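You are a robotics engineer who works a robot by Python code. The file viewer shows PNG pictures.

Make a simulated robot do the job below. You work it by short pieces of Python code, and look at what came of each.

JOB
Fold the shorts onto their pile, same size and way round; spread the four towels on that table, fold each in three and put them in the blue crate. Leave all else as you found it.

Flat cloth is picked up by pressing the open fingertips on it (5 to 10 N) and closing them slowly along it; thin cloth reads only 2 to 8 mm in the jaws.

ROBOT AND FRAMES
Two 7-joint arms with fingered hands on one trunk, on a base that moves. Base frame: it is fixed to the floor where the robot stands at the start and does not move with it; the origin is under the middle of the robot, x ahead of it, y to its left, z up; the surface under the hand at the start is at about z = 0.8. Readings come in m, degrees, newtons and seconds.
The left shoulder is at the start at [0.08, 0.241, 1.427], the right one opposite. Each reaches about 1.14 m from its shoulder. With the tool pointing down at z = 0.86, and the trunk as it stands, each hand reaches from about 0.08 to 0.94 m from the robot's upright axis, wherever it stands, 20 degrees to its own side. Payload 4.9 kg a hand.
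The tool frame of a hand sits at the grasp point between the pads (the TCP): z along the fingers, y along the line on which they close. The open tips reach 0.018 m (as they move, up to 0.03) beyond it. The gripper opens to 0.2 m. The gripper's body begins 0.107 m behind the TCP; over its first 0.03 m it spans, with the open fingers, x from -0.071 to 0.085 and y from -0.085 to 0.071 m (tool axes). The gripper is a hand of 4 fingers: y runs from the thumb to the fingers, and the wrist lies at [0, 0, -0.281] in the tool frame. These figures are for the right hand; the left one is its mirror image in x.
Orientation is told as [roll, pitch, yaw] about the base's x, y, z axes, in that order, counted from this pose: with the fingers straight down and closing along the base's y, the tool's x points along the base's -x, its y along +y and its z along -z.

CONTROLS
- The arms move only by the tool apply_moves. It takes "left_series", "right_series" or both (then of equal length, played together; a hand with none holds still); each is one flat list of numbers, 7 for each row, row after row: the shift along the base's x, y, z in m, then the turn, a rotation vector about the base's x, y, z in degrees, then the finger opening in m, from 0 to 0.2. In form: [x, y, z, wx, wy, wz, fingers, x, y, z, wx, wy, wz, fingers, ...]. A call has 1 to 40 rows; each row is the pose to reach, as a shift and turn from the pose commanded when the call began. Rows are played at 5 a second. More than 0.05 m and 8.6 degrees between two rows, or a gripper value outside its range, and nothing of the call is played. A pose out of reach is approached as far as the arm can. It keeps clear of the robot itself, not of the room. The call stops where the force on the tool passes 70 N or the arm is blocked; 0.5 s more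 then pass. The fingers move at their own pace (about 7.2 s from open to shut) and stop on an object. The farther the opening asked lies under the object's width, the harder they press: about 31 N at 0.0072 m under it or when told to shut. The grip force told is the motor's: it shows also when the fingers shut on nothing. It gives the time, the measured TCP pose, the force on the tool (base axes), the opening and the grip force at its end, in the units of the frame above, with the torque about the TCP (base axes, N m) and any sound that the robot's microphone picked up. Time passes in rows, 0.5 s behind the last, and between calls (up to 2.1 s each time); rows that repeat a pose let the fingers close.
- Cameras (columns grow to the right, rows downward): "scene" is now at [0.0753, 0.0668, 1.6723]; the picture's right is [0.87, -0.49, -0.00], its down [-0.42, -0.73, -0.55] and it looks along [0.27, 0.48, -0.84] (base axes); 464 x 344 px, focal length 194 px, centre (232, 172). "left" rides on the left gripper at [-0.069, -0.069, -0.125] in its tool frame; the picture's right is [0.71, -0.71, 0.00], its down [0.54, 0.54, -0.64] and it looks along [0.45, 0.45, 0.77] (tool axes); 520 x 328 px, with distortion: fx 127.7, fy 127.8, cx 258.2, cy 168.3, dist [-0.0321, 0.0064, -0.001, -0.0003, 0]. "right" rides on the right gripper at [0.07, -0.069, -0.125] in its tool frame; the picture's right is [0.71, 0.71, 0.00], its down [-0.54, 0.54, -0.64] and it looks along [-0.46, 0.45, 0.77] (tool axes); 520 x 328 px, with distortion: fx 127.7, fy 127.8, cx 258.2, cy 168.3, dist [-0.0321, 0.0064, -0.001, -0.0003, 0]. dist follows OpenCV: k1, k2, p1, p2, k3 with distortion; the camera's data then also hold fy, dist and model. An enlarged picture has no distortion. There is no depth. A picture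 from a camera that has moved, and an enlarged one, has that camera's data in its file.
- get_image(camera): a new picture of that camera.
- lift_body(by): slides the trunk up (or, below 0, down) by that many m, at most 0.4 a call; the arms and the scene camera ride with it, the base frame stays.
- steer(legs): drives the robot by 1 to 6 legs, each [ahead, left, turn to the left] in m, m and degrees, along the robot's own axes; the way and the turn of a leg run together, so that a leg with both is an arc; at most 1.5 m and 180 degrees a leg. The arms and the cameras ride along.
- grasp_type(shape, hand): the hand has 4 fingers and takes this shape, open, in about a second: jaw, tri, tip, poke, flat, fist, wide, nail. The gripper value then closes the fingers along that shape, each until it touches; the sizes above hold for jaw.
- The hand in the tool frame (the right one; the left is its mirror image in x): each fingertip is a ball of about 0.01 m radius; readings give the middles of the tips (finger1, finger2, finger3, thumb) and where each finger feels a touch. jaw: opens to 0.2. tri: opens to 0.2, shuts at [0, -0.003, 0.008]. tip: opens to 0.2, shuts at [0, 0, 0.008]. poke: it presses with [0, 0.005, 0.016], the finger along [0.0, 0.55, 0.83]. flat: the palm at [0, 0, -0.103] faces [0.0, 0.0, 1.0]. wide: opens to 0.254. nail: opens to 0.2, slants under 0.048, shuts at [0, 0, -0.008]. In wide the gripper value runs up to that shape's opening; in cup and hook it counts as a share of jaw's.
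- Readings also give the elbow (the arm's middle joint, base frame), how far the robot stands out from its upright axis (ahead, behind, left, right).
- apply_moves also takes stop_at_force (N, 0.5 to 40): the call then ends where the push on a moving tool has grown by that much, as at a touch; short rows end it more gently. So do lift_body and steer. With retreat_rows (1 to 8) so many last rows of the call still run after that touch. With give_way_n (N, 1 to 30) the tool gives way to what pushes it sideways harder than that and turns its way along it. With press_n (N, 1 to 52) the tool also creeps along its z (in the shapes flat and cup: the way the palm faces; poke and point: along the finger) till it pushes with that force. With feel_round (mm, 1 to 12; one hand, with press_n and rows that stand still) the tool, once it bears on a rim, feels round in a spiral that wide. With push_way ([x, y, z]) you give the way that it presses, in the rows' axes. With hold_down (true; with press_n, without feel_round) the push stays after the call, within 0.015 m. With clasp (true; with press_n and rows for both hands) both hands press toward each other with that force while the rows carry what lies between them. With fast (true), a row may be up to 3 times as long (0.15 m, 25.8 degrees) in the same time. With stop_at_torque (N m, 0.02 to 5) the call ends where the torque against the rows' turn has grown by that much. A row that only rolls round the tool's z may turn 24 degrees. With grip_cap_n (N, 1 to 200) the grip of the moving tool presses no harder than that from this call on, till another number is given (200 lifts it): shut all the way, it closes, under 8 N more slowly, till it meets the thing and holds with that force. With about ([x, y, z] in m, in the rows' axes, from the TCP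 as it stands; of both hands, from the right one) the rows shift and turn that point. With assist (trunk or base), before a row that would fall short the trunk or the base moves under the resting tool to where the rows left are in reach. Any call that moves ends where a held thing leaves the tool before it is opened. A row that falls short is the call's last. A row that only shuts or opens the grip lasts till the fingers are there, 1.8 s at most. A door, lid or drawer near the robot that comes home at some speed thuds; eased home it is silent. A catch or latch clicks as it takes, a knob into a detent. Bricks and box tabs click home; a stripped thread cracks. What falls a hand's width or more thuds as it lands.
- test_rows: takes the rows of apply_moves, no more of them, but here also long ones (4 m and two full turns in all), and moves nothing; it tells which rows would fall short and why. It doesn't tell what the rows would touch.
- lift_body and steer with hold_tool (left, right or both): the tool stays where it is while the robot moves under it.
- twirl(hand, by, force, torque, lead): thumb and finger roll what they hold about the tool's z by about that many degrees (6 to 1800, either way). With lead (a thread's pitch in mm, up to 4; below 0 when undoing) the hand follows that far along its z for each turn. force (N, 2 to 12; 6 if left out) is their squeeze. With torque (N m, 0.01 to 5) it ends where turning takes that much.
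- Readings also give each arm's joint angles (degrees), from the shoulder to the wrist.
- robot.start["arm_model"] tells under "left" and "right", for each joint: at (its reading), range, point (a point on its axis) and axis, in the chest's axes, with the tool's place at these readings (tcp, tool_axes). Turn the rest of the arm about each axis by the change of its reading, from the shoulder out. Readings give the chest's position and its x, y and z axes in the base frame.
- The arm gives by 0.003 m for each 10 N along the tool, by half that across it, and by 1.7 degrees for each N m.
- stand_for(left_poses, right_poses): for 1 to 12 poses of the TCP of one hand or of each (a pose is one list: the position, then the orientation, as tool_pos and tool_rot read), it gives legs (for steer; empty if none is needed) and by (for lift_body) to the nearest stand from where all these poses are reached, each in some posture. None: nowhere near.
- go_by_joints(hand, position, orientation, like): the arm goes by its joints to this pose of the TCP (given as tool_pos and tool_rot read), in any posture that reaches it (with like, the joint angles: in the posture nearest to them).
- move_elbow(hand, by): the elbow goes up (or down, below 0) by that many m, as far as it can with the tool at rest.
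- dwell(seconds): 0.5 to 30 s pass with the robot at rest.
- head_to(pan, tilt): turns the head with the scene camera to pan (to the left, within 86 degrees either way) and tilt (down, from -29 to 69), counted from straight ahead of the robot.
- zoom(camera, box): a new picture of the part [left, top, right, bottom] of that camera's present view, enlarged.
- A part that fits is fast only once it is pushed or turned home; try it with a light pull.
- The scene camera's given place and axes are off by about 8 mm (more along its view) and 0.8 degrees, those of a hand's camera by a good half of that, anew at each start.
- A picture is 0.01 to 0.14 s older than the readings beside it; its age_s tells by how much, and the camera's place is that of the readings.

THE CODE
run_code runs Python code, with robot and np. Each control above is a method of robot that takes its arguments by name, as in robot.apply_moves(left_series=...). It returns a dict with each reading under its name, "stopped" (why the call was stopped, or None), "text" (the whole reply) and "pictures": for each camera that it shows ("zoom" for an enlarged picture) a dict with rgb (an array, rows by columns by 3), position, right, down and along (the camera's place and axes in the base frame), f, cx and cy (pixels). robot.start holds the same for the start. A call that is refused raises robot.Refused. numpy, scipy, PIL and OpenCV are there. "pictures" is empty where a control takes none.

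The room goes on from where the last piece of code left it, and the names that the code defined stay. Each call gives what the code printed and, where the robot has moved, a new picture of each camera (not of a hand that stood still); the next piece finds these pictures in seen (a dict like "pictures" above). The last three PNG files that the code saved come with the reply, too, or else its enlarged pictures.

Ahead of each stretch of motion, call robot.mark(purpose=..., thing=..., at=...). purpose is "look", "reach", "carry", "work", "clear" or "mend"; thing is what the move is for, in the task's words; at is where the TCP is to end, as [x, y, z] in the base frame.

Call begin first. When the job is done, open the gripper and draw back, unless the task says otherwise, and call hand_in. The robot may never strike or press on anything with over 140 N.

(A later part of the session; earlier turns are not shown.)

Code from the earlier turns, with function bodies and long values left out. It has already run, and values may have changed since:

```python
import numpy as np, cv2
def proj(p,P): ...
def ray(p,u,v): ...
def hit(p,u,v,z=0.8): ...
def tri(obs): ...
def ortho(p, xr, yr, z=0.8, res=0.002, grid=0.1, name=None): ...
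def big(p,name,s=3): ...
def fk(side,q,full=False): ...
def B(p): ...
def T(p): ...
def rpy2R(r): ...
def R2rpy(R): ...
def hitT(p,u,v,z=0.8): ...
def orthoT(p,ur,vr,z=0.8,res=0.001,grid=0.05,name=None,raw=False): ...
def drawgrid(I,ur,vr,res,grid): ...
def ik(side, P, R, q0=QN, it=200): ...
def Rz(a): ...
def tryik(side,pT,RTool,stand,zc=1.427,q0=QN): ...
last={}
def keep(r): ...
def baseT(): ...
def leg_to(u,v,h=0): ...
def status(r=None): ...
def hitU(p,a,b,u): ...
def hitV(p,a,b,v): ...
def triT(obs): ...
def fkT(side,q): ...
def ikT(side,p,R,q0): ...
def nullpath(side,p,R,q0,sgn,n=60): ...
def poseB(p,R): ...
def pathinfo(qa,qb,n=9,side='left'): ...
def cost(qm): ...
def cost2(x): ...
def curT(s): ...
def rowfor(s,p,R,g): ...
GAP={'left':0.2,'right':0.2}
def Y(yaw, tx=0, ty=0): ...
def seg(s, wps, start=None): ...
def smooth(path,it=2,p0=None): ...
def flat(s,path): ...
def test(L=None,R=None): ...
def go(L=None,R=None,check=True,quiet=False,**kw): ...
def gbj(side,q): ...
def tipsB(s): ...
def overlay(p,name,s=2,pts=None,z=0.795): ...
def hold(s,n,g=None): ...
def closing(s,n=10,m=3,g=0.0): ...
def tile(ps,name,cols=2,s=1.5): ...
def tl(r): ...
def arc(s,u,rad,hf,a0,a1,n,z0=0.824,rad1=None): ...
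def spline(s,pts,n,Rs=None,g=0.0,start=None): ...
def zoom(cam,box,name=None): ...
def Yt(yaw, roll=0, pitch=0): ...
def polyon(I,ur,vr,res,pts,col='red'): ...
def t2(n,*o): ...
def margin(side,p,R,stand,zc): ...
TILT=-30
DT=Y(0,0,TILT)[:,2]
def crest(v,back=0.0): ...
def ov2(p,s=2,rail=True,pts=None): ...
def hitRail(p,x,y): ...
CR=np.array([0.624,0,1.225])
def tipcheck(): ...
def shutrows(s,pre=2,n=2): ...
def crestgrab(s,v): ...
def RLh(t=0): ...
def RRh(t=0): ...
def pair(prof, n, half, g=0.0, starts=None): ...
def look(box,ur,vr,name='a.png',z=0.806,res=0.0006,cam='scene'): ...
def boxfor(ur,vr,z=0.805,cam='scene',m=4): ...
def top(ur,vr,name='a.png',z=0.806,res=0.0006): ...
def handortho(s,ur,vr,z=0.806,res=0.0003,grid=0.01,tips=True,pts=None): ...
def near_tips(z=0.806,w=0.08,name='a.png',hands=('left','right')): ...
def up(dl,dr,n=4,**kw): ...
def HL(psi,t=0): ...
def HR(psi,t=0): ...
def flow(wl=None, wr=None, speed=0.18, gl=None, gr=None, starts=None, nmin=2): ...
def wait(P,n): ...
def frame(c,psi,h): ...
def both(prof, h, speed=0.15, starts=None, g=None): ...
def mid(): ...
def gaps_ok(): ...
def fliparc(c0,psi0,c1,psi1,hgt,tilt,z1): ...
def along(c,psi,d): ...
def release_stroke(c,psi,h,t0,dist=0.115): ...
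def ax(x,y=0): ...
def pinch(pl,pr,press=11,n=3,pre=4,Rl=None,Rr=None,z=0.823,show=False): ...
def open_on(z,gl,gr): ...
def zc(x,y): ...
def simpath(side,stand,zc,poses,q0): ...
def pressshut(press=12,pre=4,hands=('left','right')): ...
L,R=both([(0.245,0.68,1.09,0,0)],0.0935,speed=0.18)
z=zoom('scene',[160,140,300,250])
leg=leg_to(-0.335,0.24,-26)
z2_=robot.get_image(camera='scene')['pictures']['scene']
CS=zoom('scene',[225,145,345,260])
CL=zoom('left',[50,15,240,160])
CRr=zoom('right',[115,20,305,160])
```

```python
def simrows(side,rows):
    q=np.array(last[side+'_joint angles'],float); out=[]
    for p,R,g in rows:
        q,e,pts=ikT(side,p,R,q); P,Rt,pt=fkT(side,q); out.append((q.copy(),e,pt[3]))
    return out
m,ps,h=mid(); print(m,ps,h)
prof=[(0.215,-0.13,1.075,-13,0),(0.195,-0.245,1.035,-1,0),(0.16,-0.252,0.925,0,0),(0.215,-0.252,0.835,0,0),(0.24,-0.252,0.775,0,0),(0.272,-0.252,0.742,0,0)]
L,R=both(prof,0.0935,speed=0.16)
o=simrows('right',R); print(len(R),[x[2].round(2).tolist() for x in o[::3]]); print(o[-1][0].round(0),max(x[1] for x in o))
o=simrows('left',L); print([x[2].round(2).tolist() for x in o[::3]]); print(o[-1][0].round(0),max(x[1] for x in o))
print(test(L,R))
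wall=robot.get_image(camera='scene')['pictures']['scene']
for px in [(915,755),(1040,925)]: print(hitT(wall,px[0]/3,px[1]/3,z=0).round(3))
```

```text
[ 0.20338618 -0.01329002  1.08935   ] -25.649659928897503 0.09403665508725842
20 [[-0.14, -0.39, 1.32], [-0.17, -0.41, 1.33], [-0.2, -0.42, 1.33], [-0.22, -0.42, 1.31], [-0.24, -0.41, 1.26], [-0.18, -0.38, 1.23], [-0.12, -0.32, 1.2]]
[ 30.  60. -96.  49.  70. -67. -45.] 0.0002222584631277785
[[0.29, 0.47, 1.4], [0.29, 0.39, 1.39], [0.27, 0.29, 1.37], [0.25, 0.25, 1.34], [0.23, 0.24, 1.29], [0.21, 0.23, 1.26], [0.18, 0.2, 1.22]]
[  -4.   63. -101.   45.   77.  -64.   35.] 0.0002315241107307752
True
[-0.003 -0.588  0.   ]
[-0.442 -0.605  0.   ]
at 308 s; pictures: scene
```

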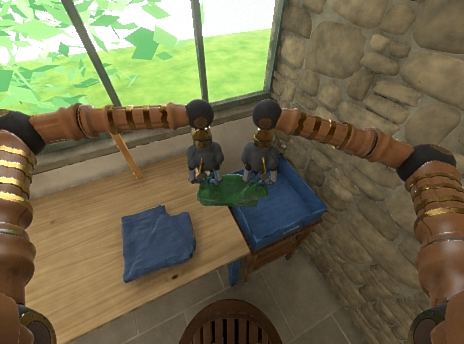

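```python
robot.mark(purpose='carry',thing='green towel',at=B([0.278,-0.252,0.72]).tolist())
L,R=both(prof[:3]+[(0.185,-0.252,0.875,0,0)],0.0935,speed=0.16)
go(L,R)
CS=zoom('scene',[225,130,345,260]); CL=zoom('left',[60,15,420,230]); CRr=zoom('right',[100,15,460,230])
big(CS,'a.png',2); tile([CL,CRr],'b.png',cols=1,s=2)
```

```text
t 312.4 stopped None base [ -0.329   0.241 -25.   ] chest z 1.4231
left [ 0.1857 -0.1578  0.8749] [ 1.00e-01  2.00e-01 -1.35e+02] F [ 0.5 -2.  -0.1] gap 0.0344 gf 31.1 q [5, 72, -102, 78, 74, -75, 58] el [0.23 0.24 1.28]
right [ 0.1851 -0.3448  0.8753] [  0.1  -0.1 -45.2] F [-0.4  3.2 -0.2] gap 0.0322 gf 31.4 q [51, 68, -99, 86, 68, -80, -31] el [-0.22 -0.4   1.25]
at 312 s; pictures: scene, right, left, a.png, b.png
```

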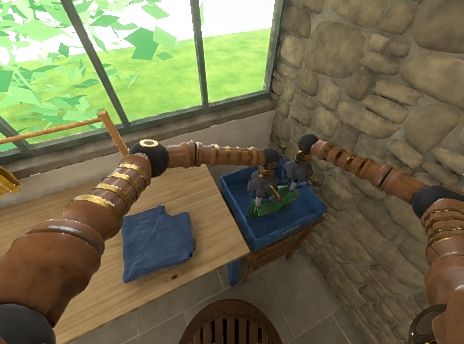

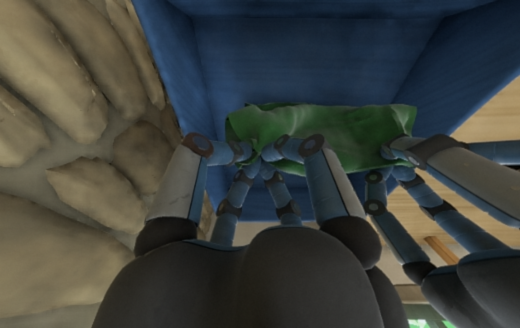

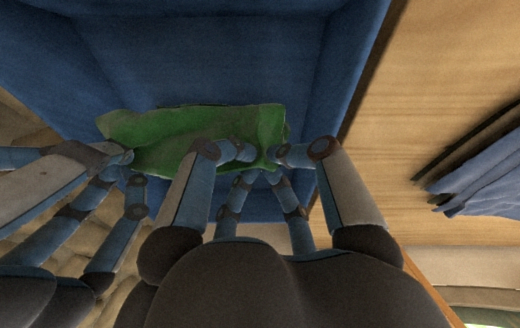

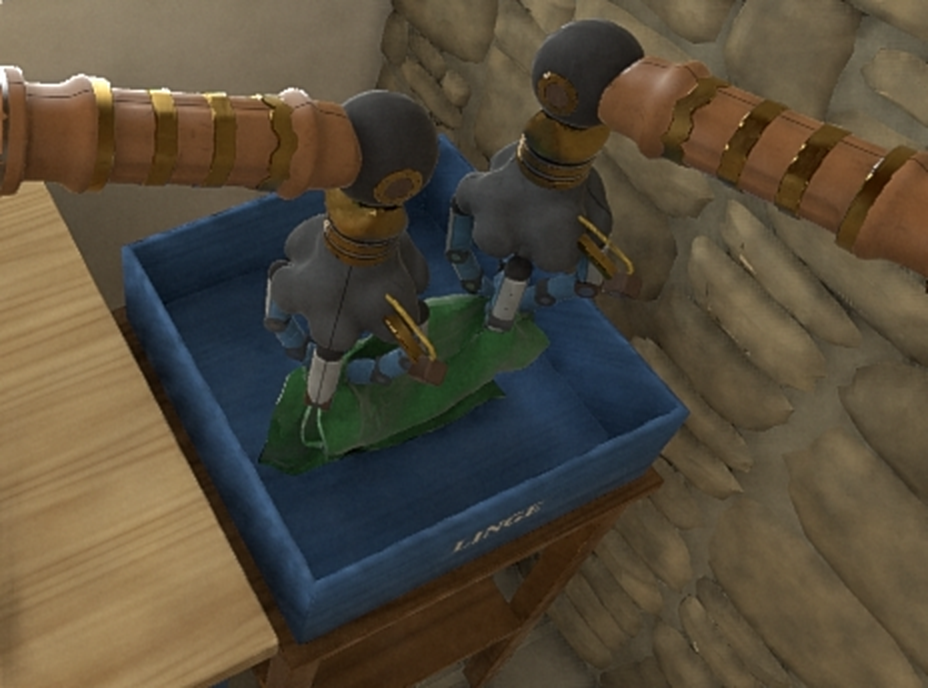

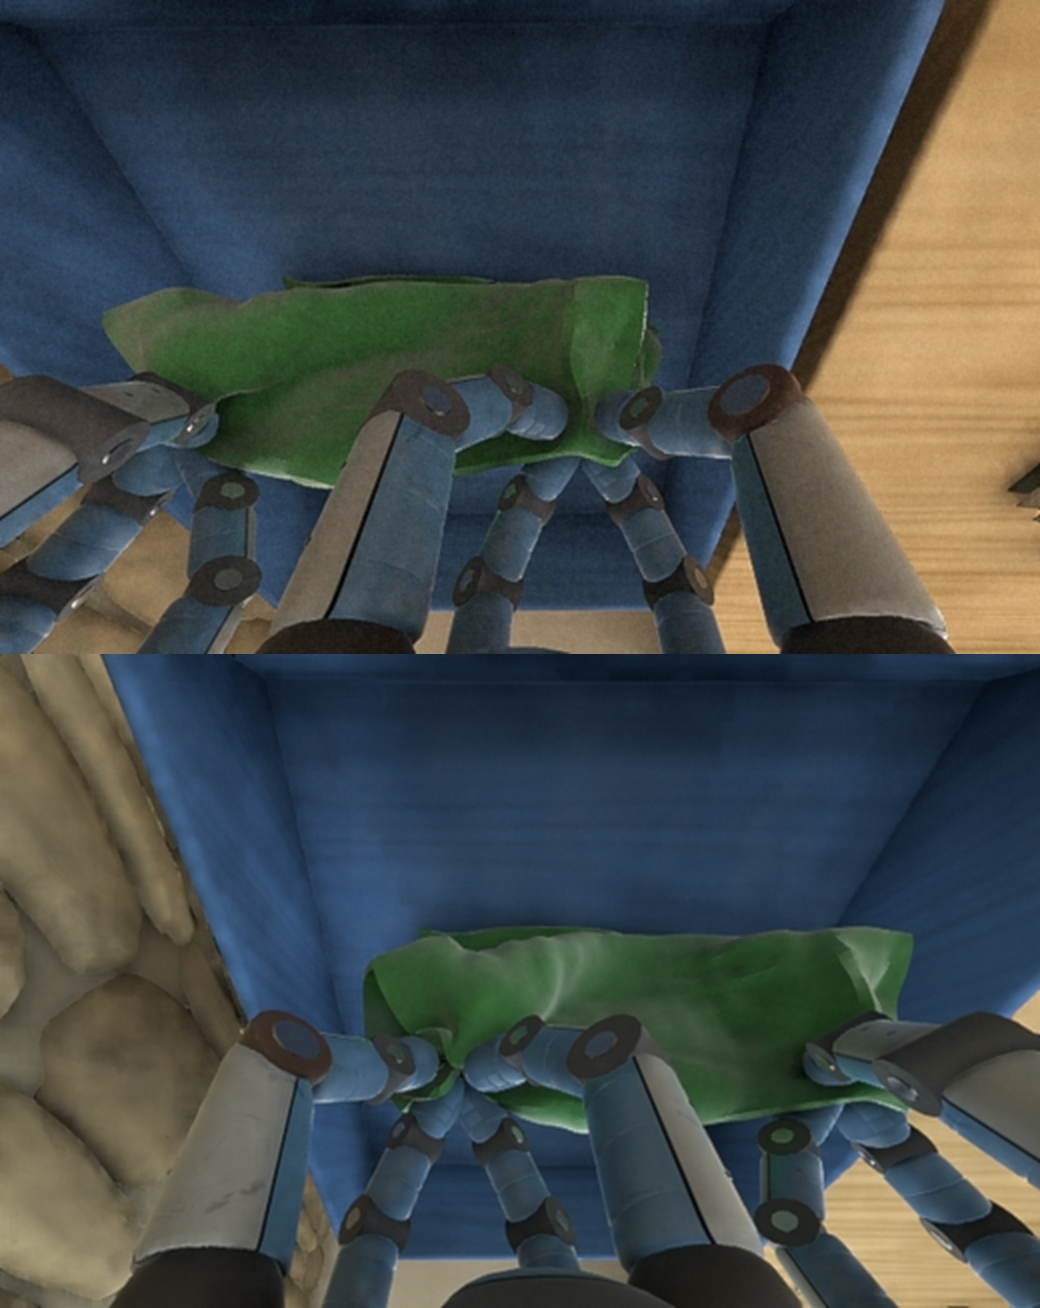

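```python
print(triT([(CL,770/2,20/2),(CRr,985/2,26/2)]),triT([(CL,28/2,25/2),(CRr,265/2,24/2)]))
print('A right',triT([(CL,284/2,279/2),(CRr,419/2,276/2)]),hitT(CS,505/2,396/2,z=0.69).round(3),'A left',hitT(CS,258/2,462/2,z=0.69).round(3),hitT(CS,295/2,474/2,z=0.69).round(3))
```

```text
(array([ 0.0306, -0.0474,  0.6924]), array([0.0004, 0.0004])) (array([ 0.0325, -0.4452,  0.7076]), array([0.0017, 0.0017]))
A right (array([ 0.1551, -0.3721,  0.7104]), array([0.002, 0.002])) [ 0.149 -0.374  0.69 ] A left [ 0.195 -0.093  0.69 ] [ 0.166 -0.121  0.69 ]
at 312 s; pictures: none, as the robot has not moved
```

```python
L,R=both([(0.222,-0.251,0.83,0,0),(0.242,-0.25,0.78,0,0),(0.268,-0.25,0.745,0,0)],0.0935,speed=0.13)
go(L,R,quiet=True)
L=seg('left',[(4,(0.277,-0.1565,0.712),None,None)]); R=seg('right',[(4,(0.277,-0.3435,0.712),None,None)])
r=go(L,R,stop_at_force=6)
CS=zoom('scene',[225,130,345,260]); CL=zoom('left',[60,5,420,230]); CRr=zoom('right',[100,5,460,230])
big(CS,'a.png',2); tile([CL,CRr],'b.png',cols=1,s=2)
```

```text
STOPPED stopped in row 2 (left hand): the force on the tool changed by as much as was asked; the commanded pose now lies on the row's line, as far along as the tool got
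t 315.4 stopped stopped in row 2 (left hand): the force on the tool changed by as much as was asked; the commanded pose now lies on the row's line, as far along as the tool got base [ -0.329   0.241 -25.   ] chest z 1.4224
left [ 0.2698 -0.1569  0.7428] [-1.000e-01 -4.000e-01 -1.351e+02] F [-1.  -2.1  5.2] gap 0.0347 gf 30.9 q [-2, 63, -101, 49, 75, -65, 37] el [0.18 0.21 1.21]
right [ 0.2704 -0.3435  0.7421] [  0.1   0.  -44.8] F [0.6 2.5 3.2] gap 0.0322 gf 30.6 q [31, 60, -96, 52, 68, -68, -44] el [-0.11 -0.31  1.2 ]
at 315 s; pictures: scene, right, left, a.png, b.png
```

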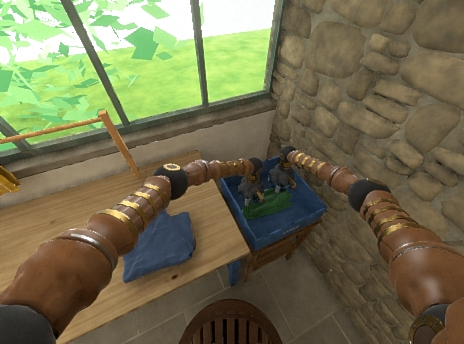

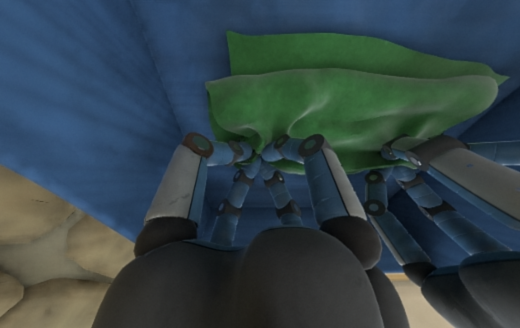

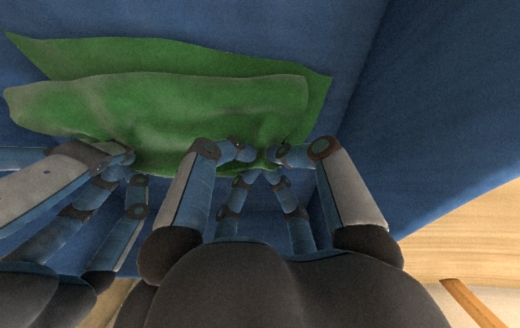

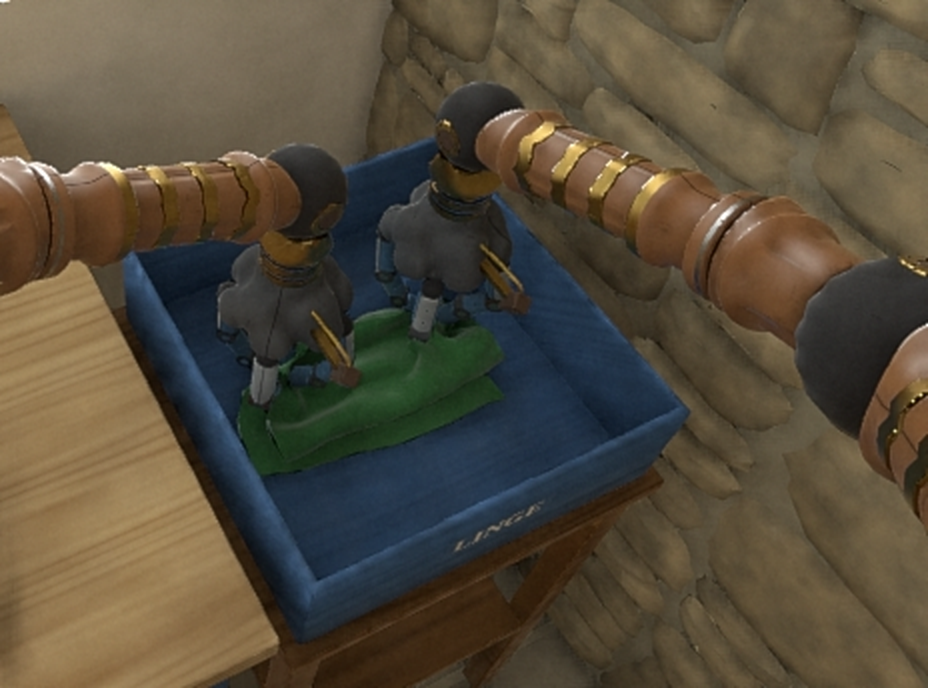

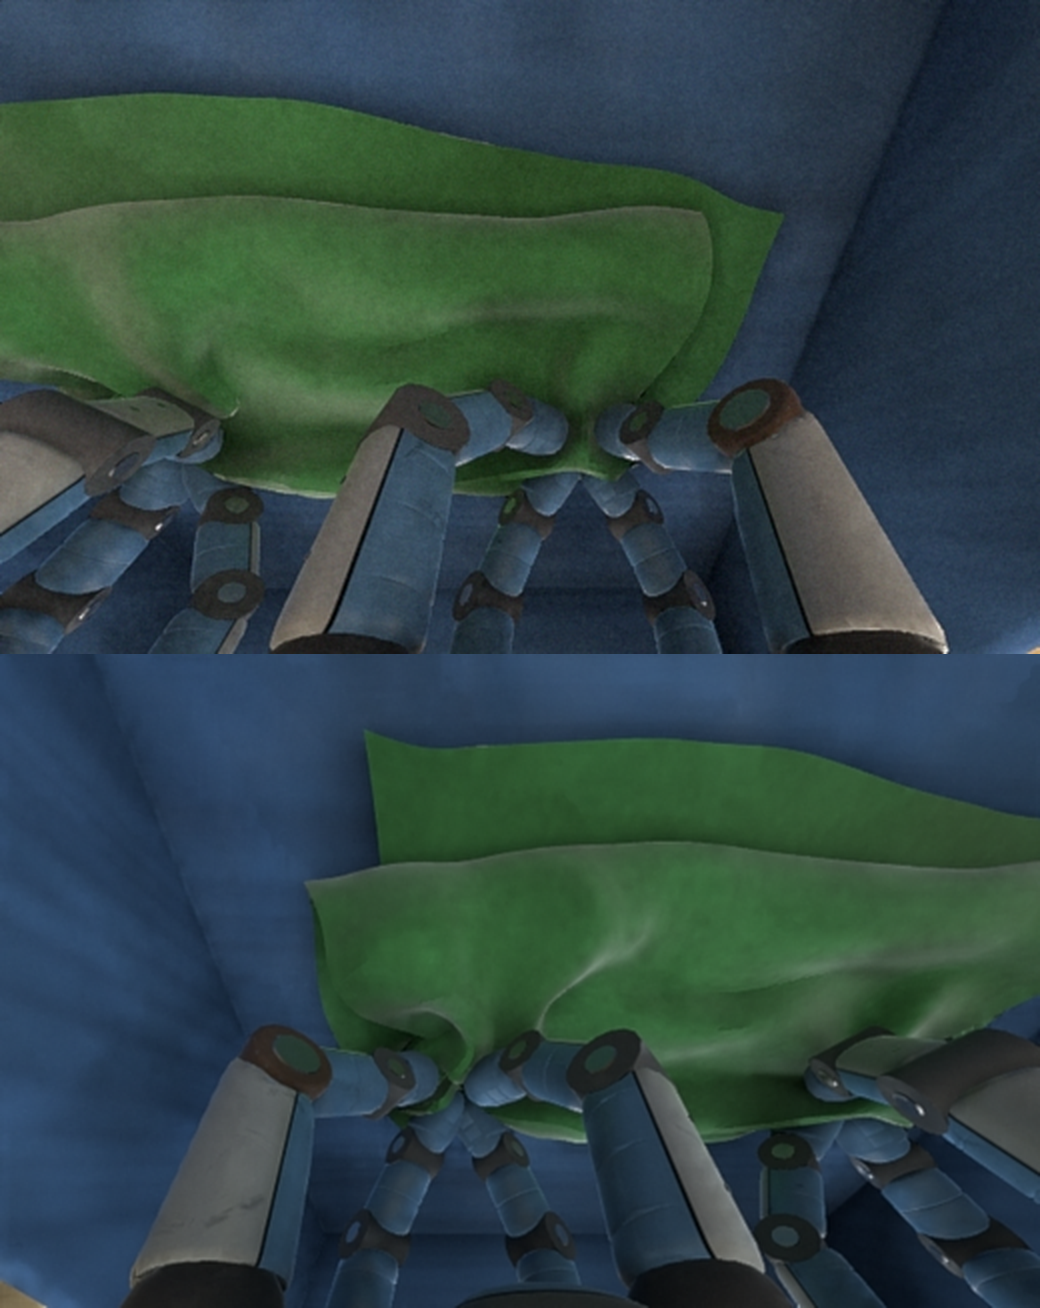

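```python
a1=zoom('left',[0,15,60,53]); a2=zoom('right',[200,15,260,53]); a3=zoom('left',[300,60,360,98]); a4=zoom('right',[460,60,520,98])
tile([a1,a2,a3,a4],'a.png',cols=2,s=1)
pl=seen['left']; pr=seen['right']
print(r['text'][:1500])
```

```text
time: 315.4
left_tool_pos: [0.5184, -0.3673, 0.7428]
left_tool_rot: [-0.1, -0.4, -114.3]
left_force: [-0.2, -2.3, 5.2]
left_torque: [0.12, -0.13, 0.13]
left_finger_gap: 0.0347
left_grasp_force: 30.9
left_shape: jaw
left_fingertips: [[-0.0236, -0.0009, 0.0032], [-0.0026, 0.0123, 0.0049], [0.0117, -0.0013, 0.0039], [0.0004, -0.0222, 0.0039]]
left_joint angles: [-2.3, 62.9, -100.6, 48.8, 75.1, -64.6, 36.9]
left_elbow: [0.302, -0.059, 1.212]
right_tool_pos: [0.5853, -0.5415, 0.7421]
right_tool_rot: [0.1, 0.0, -24.0]
right_force: [-0.3, 2.6, 3.2]
right_torque: [-0.44, -0.08, 0.16]
right_finger_gap: 0.0322
right_grasp_force: 30.6
right_shape: jaw
right_fingertips: [[0.0212, -0.0009, 0.0015], [0.0035, 0.0066, 0.006], [-0.0027, -0.0038, 0.0048], [-0.0005, -0.0244, 0.0039]]
right_joint angles: [31.4, 60.1, -95.7, 51.9, 68.4, -67.7, -44.0]
right_elbow: [0.216, -0.646, 1.196]
left joints allow a turn about the tool's z of: [200.0, -140.0]
right joints allow a turn about the tool's z of: [230.0, -120.0]
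trunk travel left (down, up): [-0.441, 0.399]
robot x, y, heading: [-0.1826, -0.2077, -4.2]
stands out: [0.86, 0.3, 0.32, 0.49]
chest position: [-0.1762, -0.2106, 1.4224]
chest axes: [[0.9972, -0.0746, -0.005], [0.0746, 0.9972, 0.0014], [0.0049, -0.0017, 1.0]]
head pan, tilt: [-0.1, 50.0]
stopped in row 2 (left hand): the force on the tool changed by as much as was asked; the commanded pose now lies on the row's line, as far along as the tool got
at 315 s; pictures: a.png
```

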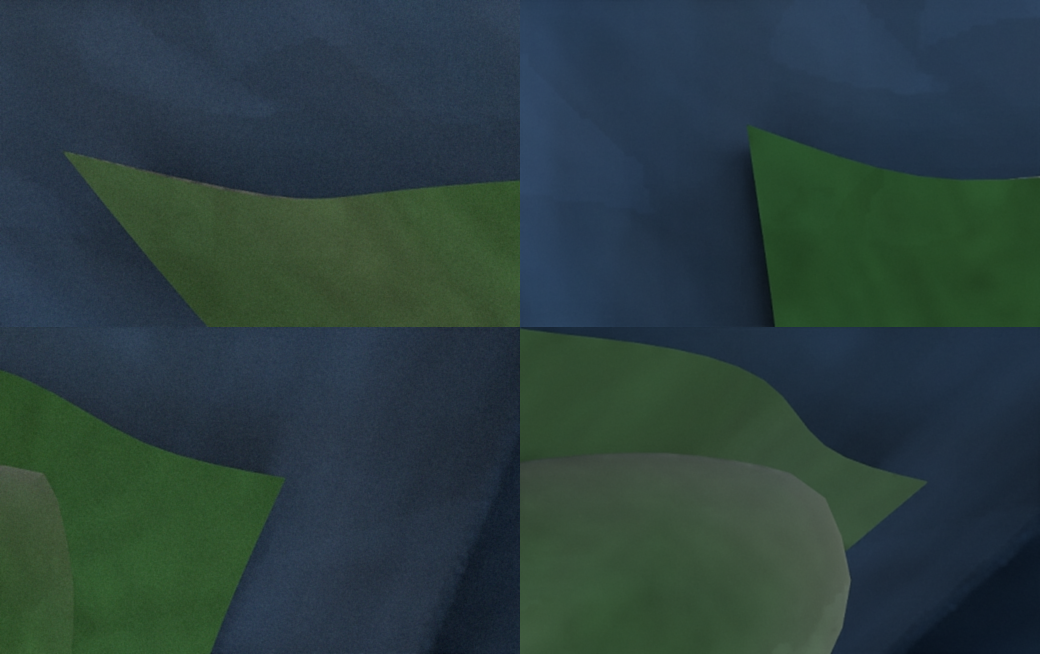

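```python
print(triT([(a1,64,152),(a2,747-520,125)]),triT([(a3,286,478-327),(a4,929-520,481-327)]))
print('loop right',hitT(CRr,305/2,(882-654)/2,z=0.73).round(3),'loop mid',hitT(CRr,680/2,(842-654)/2,z=0.73).round(3),'loop left',hitT(CL,703/2,211/2,z=0.73).round(3))
print('A mid',hitT(CRr,650/2,(738-654)/2,z=0.71).round(3))
```

```text
(array([ 0.1513, -0.3704,  0.7131]), array([0.0018, 0.0018])) (array([ 0.1835, -0.0765,  0.7031]), array([0.0008, 0.0008]))
loop right [ 0.185 -0.392  0.73 ] loop mid [ 0.175 -0.276  0.73 ] loop left [ 0.182 -0.116  0.73 ]
A mid [ 0.151 -0.285  0.71 ]
at 315 s; pictures: none, as the robot has not moved
```

```python
robot.mark(purpose='clear',thing='green towel',at=B([0.27,-0.25,0.93]).tolist())
L=seg('left',[(2,(0.265,-0.1565,0.737),None,0),(1,None,None,0.062)]); R=seg('right',[(2,(0.263,-0.3435,0.736),None,0),(1,None,None,0.062)])
go(L,R)
if min(last['left_finger_gap'],last['right_finger_gap'])<0.057: go(hold('left',2),hold('right',2))
L,R=flow([((0.268,-0.1565,0.80),HL(0)),((0.30,-0.15,0.93),HL(-3))],[((0.266,-0.3435,0.80),HR(0)),((0.29,-0.335,0.93),HR(-3))],speed=0.18)
go(L,R)
CS=zoom('scene',[225,130,345,260]); big(CS,'a.png',2)
I1=handortho('left',(0.08,0.38),(-0.45,-0.05),z=0.715,res=0.0005,grid=0.05,tips=False); I2=handortho('right',(0.08,0.38),(-0.45,-0.05),z=0.715,res=0.0005,grid=0.05,tips=False)
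tile([I1,I2],'b.png',cols=1,s=1)
```

```text
t 317.0 stopped None base [ -0.329   0.241 -25.   ] chest z 1.4225
left [ 0.2635 -0.156   0.7371] [  -0.2   -0.5 -135.1] F [-1.3 -1.3  3.9] gap 0.0602 gf 12.6 q [-2, 62, -100, 49, 75, -64, 37] el [0.17 0.21 1.21]
right [ 0.2619 -0.3451  0.7381] [ -0.2   0.3 -44.9] F [-1.2  1.3  8.2] gap 0.0613 gf 10.6 q [32, 60, -96, 52, 68, -68, -44] el [-0.12 -0.31  1.19]
STOPPED stopped in row 4 (right hand): the held thing left the tool; the commanded pose is now the measured one
t 318.4 stopped stopped in row 4 (right hand): the held thing left the tool; the commanded pose is now the measured one base [ -0.329   0.241 -25.   ] chest z 1.422
left [ 0.2728 -0.1563  0.826 ] [ 1.000e-01  4.000e-01 -1.355e+02] F [-0.1  0.6  0.6] gap 0.061 gf 0.1 q [3, 69, -101, 62, 75, -71, 43] el [0.21 0.23 1.25]
right [ 0.2695 -0.3408  0.8239] [  0.   -0.2 -45.3] F [ 0.7 -0.5  0.2] gap 0.063 gf 0.0 q [37, 65, -96, 65, 68, -75, -37] el [-0.13 -0.35  1.23]
at 318 s; pictures: scene, right, left, a.png, b.png
```

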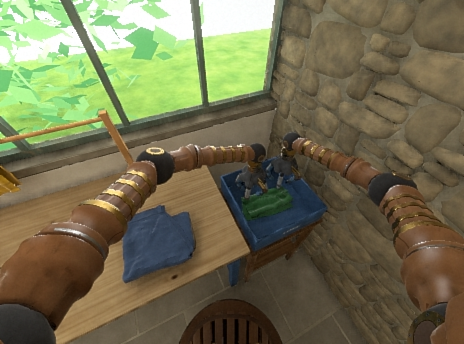

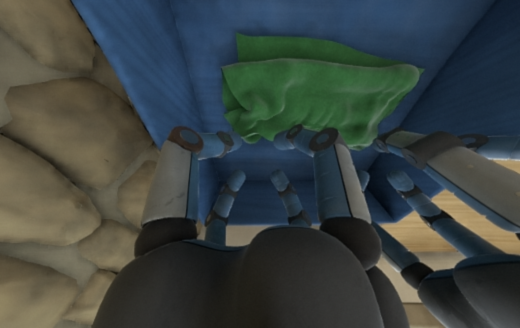

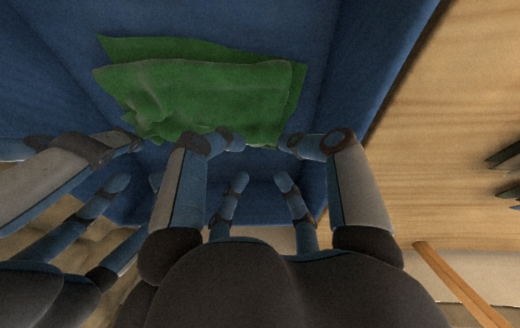

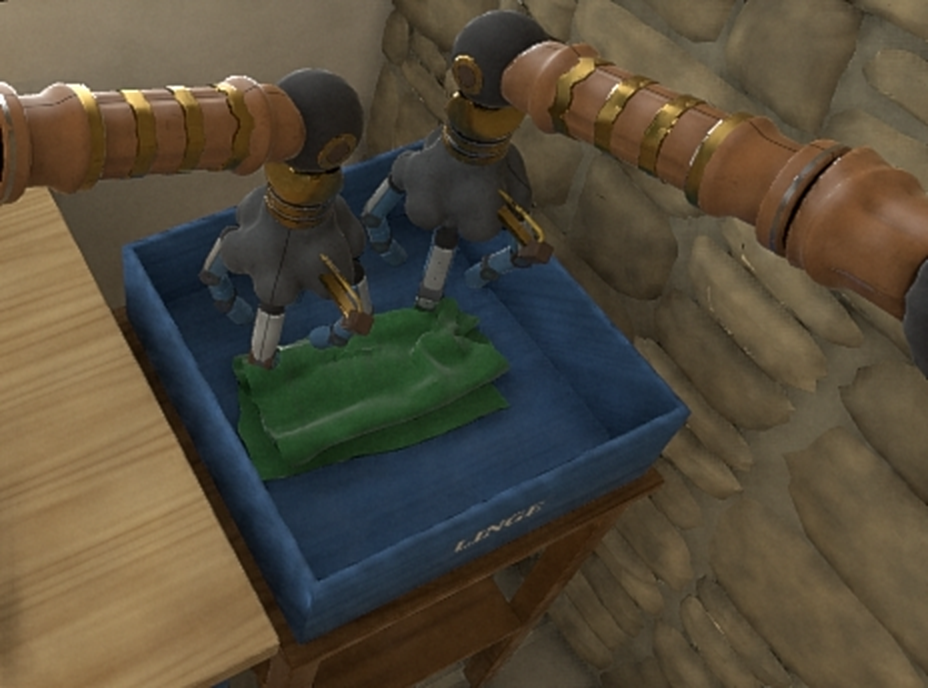

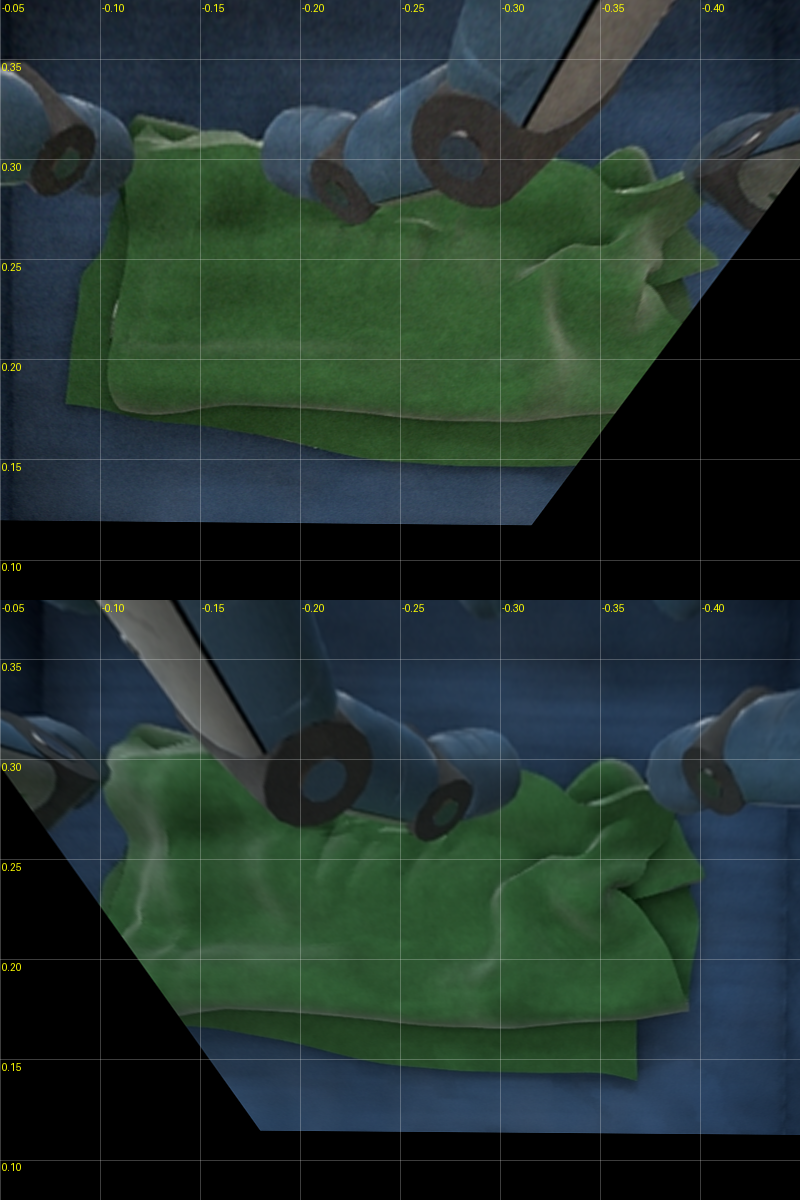

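```python
a1=zoom('left',[80,25,330,180]); a2=zoom('right',[200,25,440,176]); a3=zoom('scene',[238,185,298,225])
tile([a1,a2],'a.png',cols=1,s=2); big(a3,'b.png',2)
```

```text
at 318 s; pictures: a.png, b.png
```

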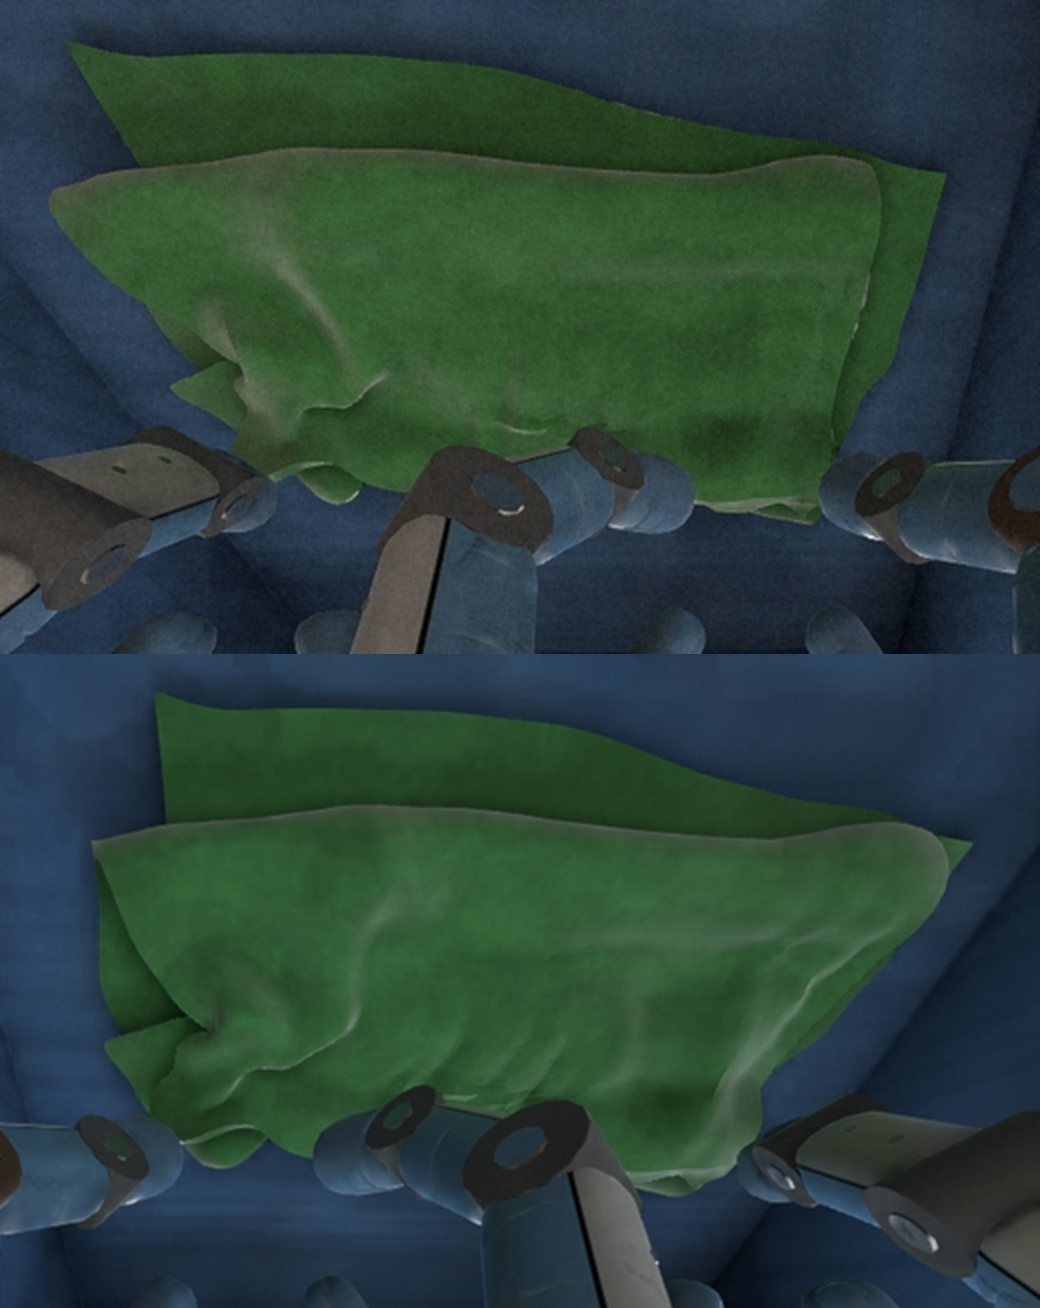

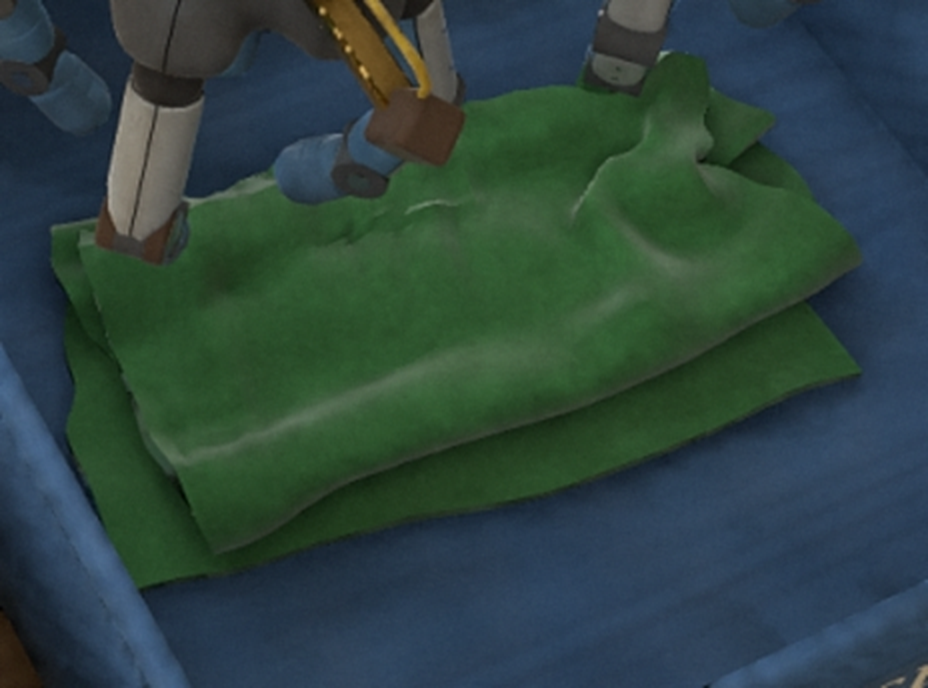

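```python
robot.mark(purpose='mend',thing='green towel',at=B([0.245,-0.343,0.735]).tolist())
GAP['left']=0.062; GAP['right']=0.062
_,R=flow(None,[((0.248,-0.343,0.765),HR(0))],speed=0.12,gr=0.048)
R+=seg('right',[(2,(0.246,-0.343,0.738),None,0.048)],start=R[-1])
go(None,R)
```

```text
t 320.1 stopped None base [ -0.329   0.241 -25.   ] chest z 1.4217
left [ 0.2724 -0.1558  0.8263] [ 1.000e-01  4.000e-01 -1.355e+02] F [-0.5  1.   0.6] gap 0.0619 gf 0.1 q [3, 69, -101, 62, 75, -71, 43] el [0.21 0.23 1.25]
right [ 0.246  -0.3436  0.7413] [  0.1  -0.1 -45.4] F [ 1.6 -2.4  5.2] gap 0.0473 gf 0.1 q [36, 60, -98, 59, 66, -68, -41] el [-0.14 -0.33  1.19]
at 320 s; pictures: scene, right
```

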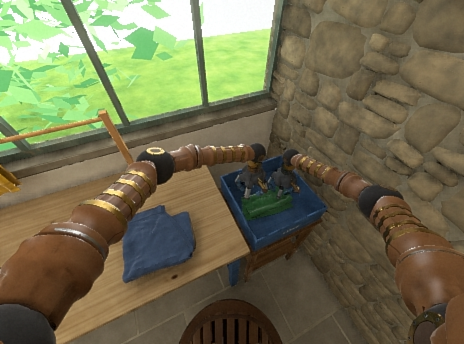

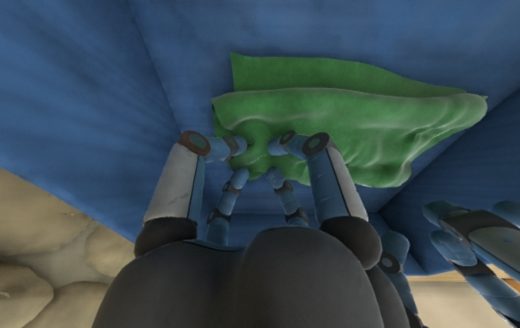

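```python
R=seg('right',[(1,(0.246,-0.343,0.738),None,0.092)])
go(None,R)
robot.mark(purpose='clear',thing='green towel',at=B([0.29,-0.25,0.93]).tolist())
_,R=flow(None,[((0.25,-0.342,0.80),HR(0)),((0.27,-0.338,0.86),HR(0))],speed=0.18,gr=0.092)
L,_=flow([((0.28,-0.15,0.86),HL(0))],None,speed=0.05,gl=0.062)
go(L,R)
a3=zoom('scene',[238,185,298,225]); big(a3,'a.png',2)
I1=handortho('left',(0.08,0.38),(-0.45,-0.05),z=0.72,res=0.0005,grid=0.05,tips=False); I2=handortho('right',(0.08,0.38),(-0.45,-0.05),z=0.72,res=0.0005,grid=0.05,tips=False)
tile([I1,I2],'b.png',cols=1,s=1)
```

```text
t 320.9 stopped None base [ -0.329   0.241 -25.   ] chest z 1.4215
left [ 0.2726 -0.1561  0.8258] [   0.     0.4 -135.5] F [-0.5  0.9  0.8] gap 0.0619 gf 0.1 q [3, 69, -101, 62, 75, -71, 43] el [0.21 0.23 1.25]
right [ 0.2467 -0.3437  0.7378] [  0.2   0.  -45.4] F [ 2.5 -3.2  8.2] gap 0.1039 gf 0.1 q [36, 59, -97, 58, 66, -68, -41] el [-0.14 -0.32  1.19]
STOPPED stopped in row 4 (right hand): the held thing left the tool; the commanded pose is now the measured one
t 322.3 stopped stopped in row 4 (right hand): the held thing left the tool; the commanded pose is now the measured one base [ -0.329   0.241 -25.   ] chest z 1.422
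left [ 0.2787 -0.1511  0.8526] [   0.2    0.  -135. ] F [-0.3  0.2  0.6] gap 0.0619 gf 0.1 q [5, 71, -100, 65, 76, -73, 44] el [0.23 0.25 1.27]
right [ 0.2576 -0.3383  0.8293] [ -0.3  -0.2 -44.8] F [ 0.9 -0.5 -0.7] gap 0.0896 gf 0.1 q [39, 65, -96, 69, 68, -76, -36] el [-0.15 -0.36  1.23]
at 322 s; pictures: scene, right, left, a.png, b.png
```

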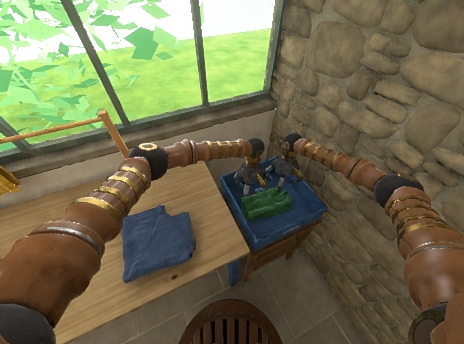

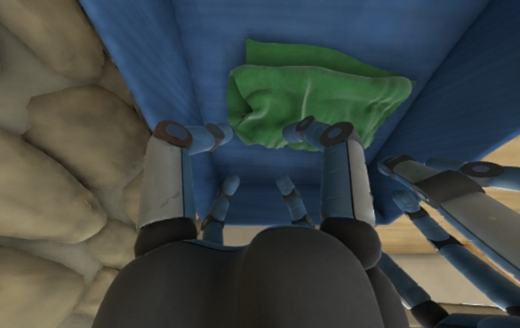

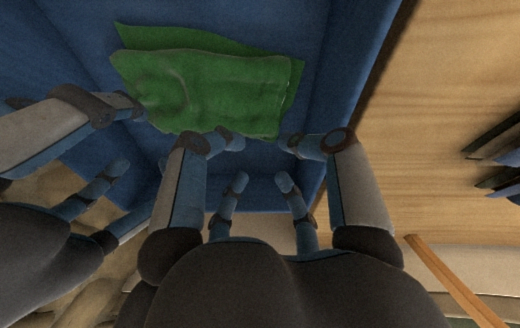

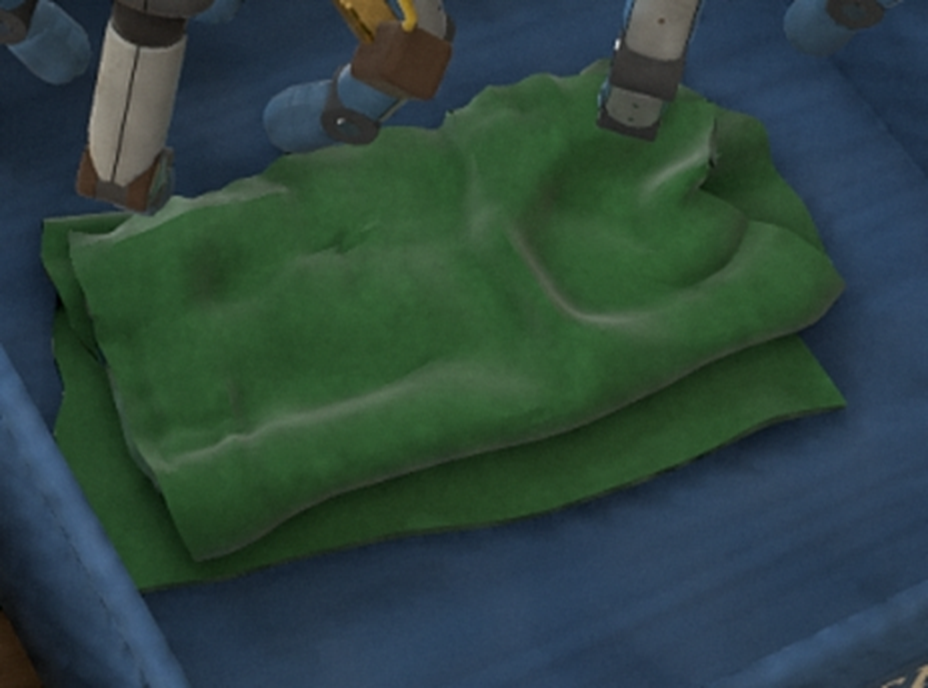

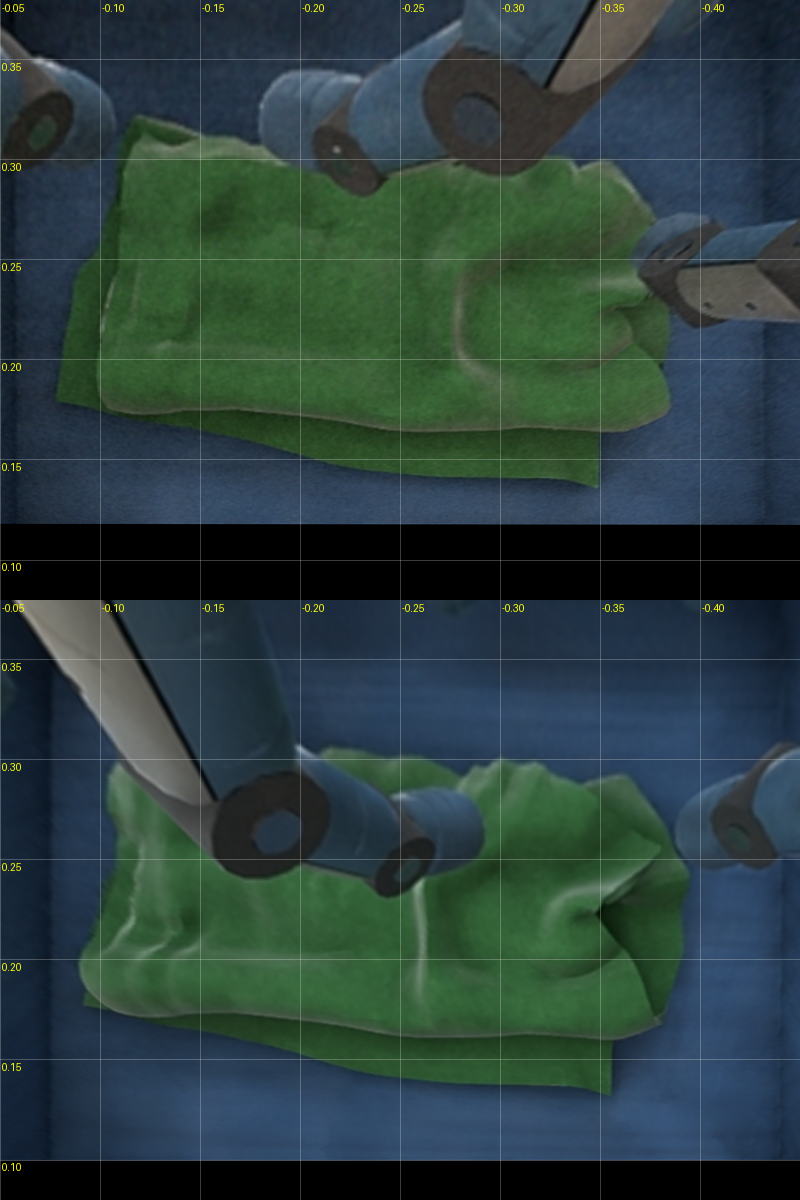

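```python
robot.mark(purpose='reach',thing='yellow towel',at=B([0.58,0.935,1.29]).tolist())
def travelpose(x=0.64,z=1.14,tilt=-12,h=0.105,g=0.045,via=None):
    b=baseT(); c=np.array([b[0],b[1],0])+Rz(b[2])@np.array([x,0,z])
    return both((via or [])+[(c[0],c[1],c[2],b[2],tilt)],h,speed=0.22,g=g)
L,R=travelpose(via=[(0.275,-0.24,0.92,-1,0,0.095)])
go(L,R,quiet=True)
status(robot.steer(legs=[leg_to(-0.345,0.90,0)]))
ZY=zoom('scene',[140,60,330,200]); big(ZY,'a.png',3)
print(TILT,DT,CR)
```

```text
t 329.7 stopped None base [-0.339  0.892 -1.5  ] chest z 1.4202
left [0.2992 0.9829 1.1401] [   8.5    8.5 -135.3] F [-1.8  1.3 -0.7] gap 0.0454 gf 0.1 q [41, 93, -92, 118, 80, -84, 34] el [0.11 1.38 1.44]
right [0.2952 0.7734 1.1398] [  8.4  -8.5 -46.9] F [-0.2  0.1  0.5] gap 0.0442 gf 0.0 q [39, 78, -82, 118, 71, -100, 30] el [0.09 0.39 1.33]
-30 [ 0.5        0.        -0.8660254] [0.624 0.    1.225]
at 330 s; pictures: scene, right, left, a.png
```

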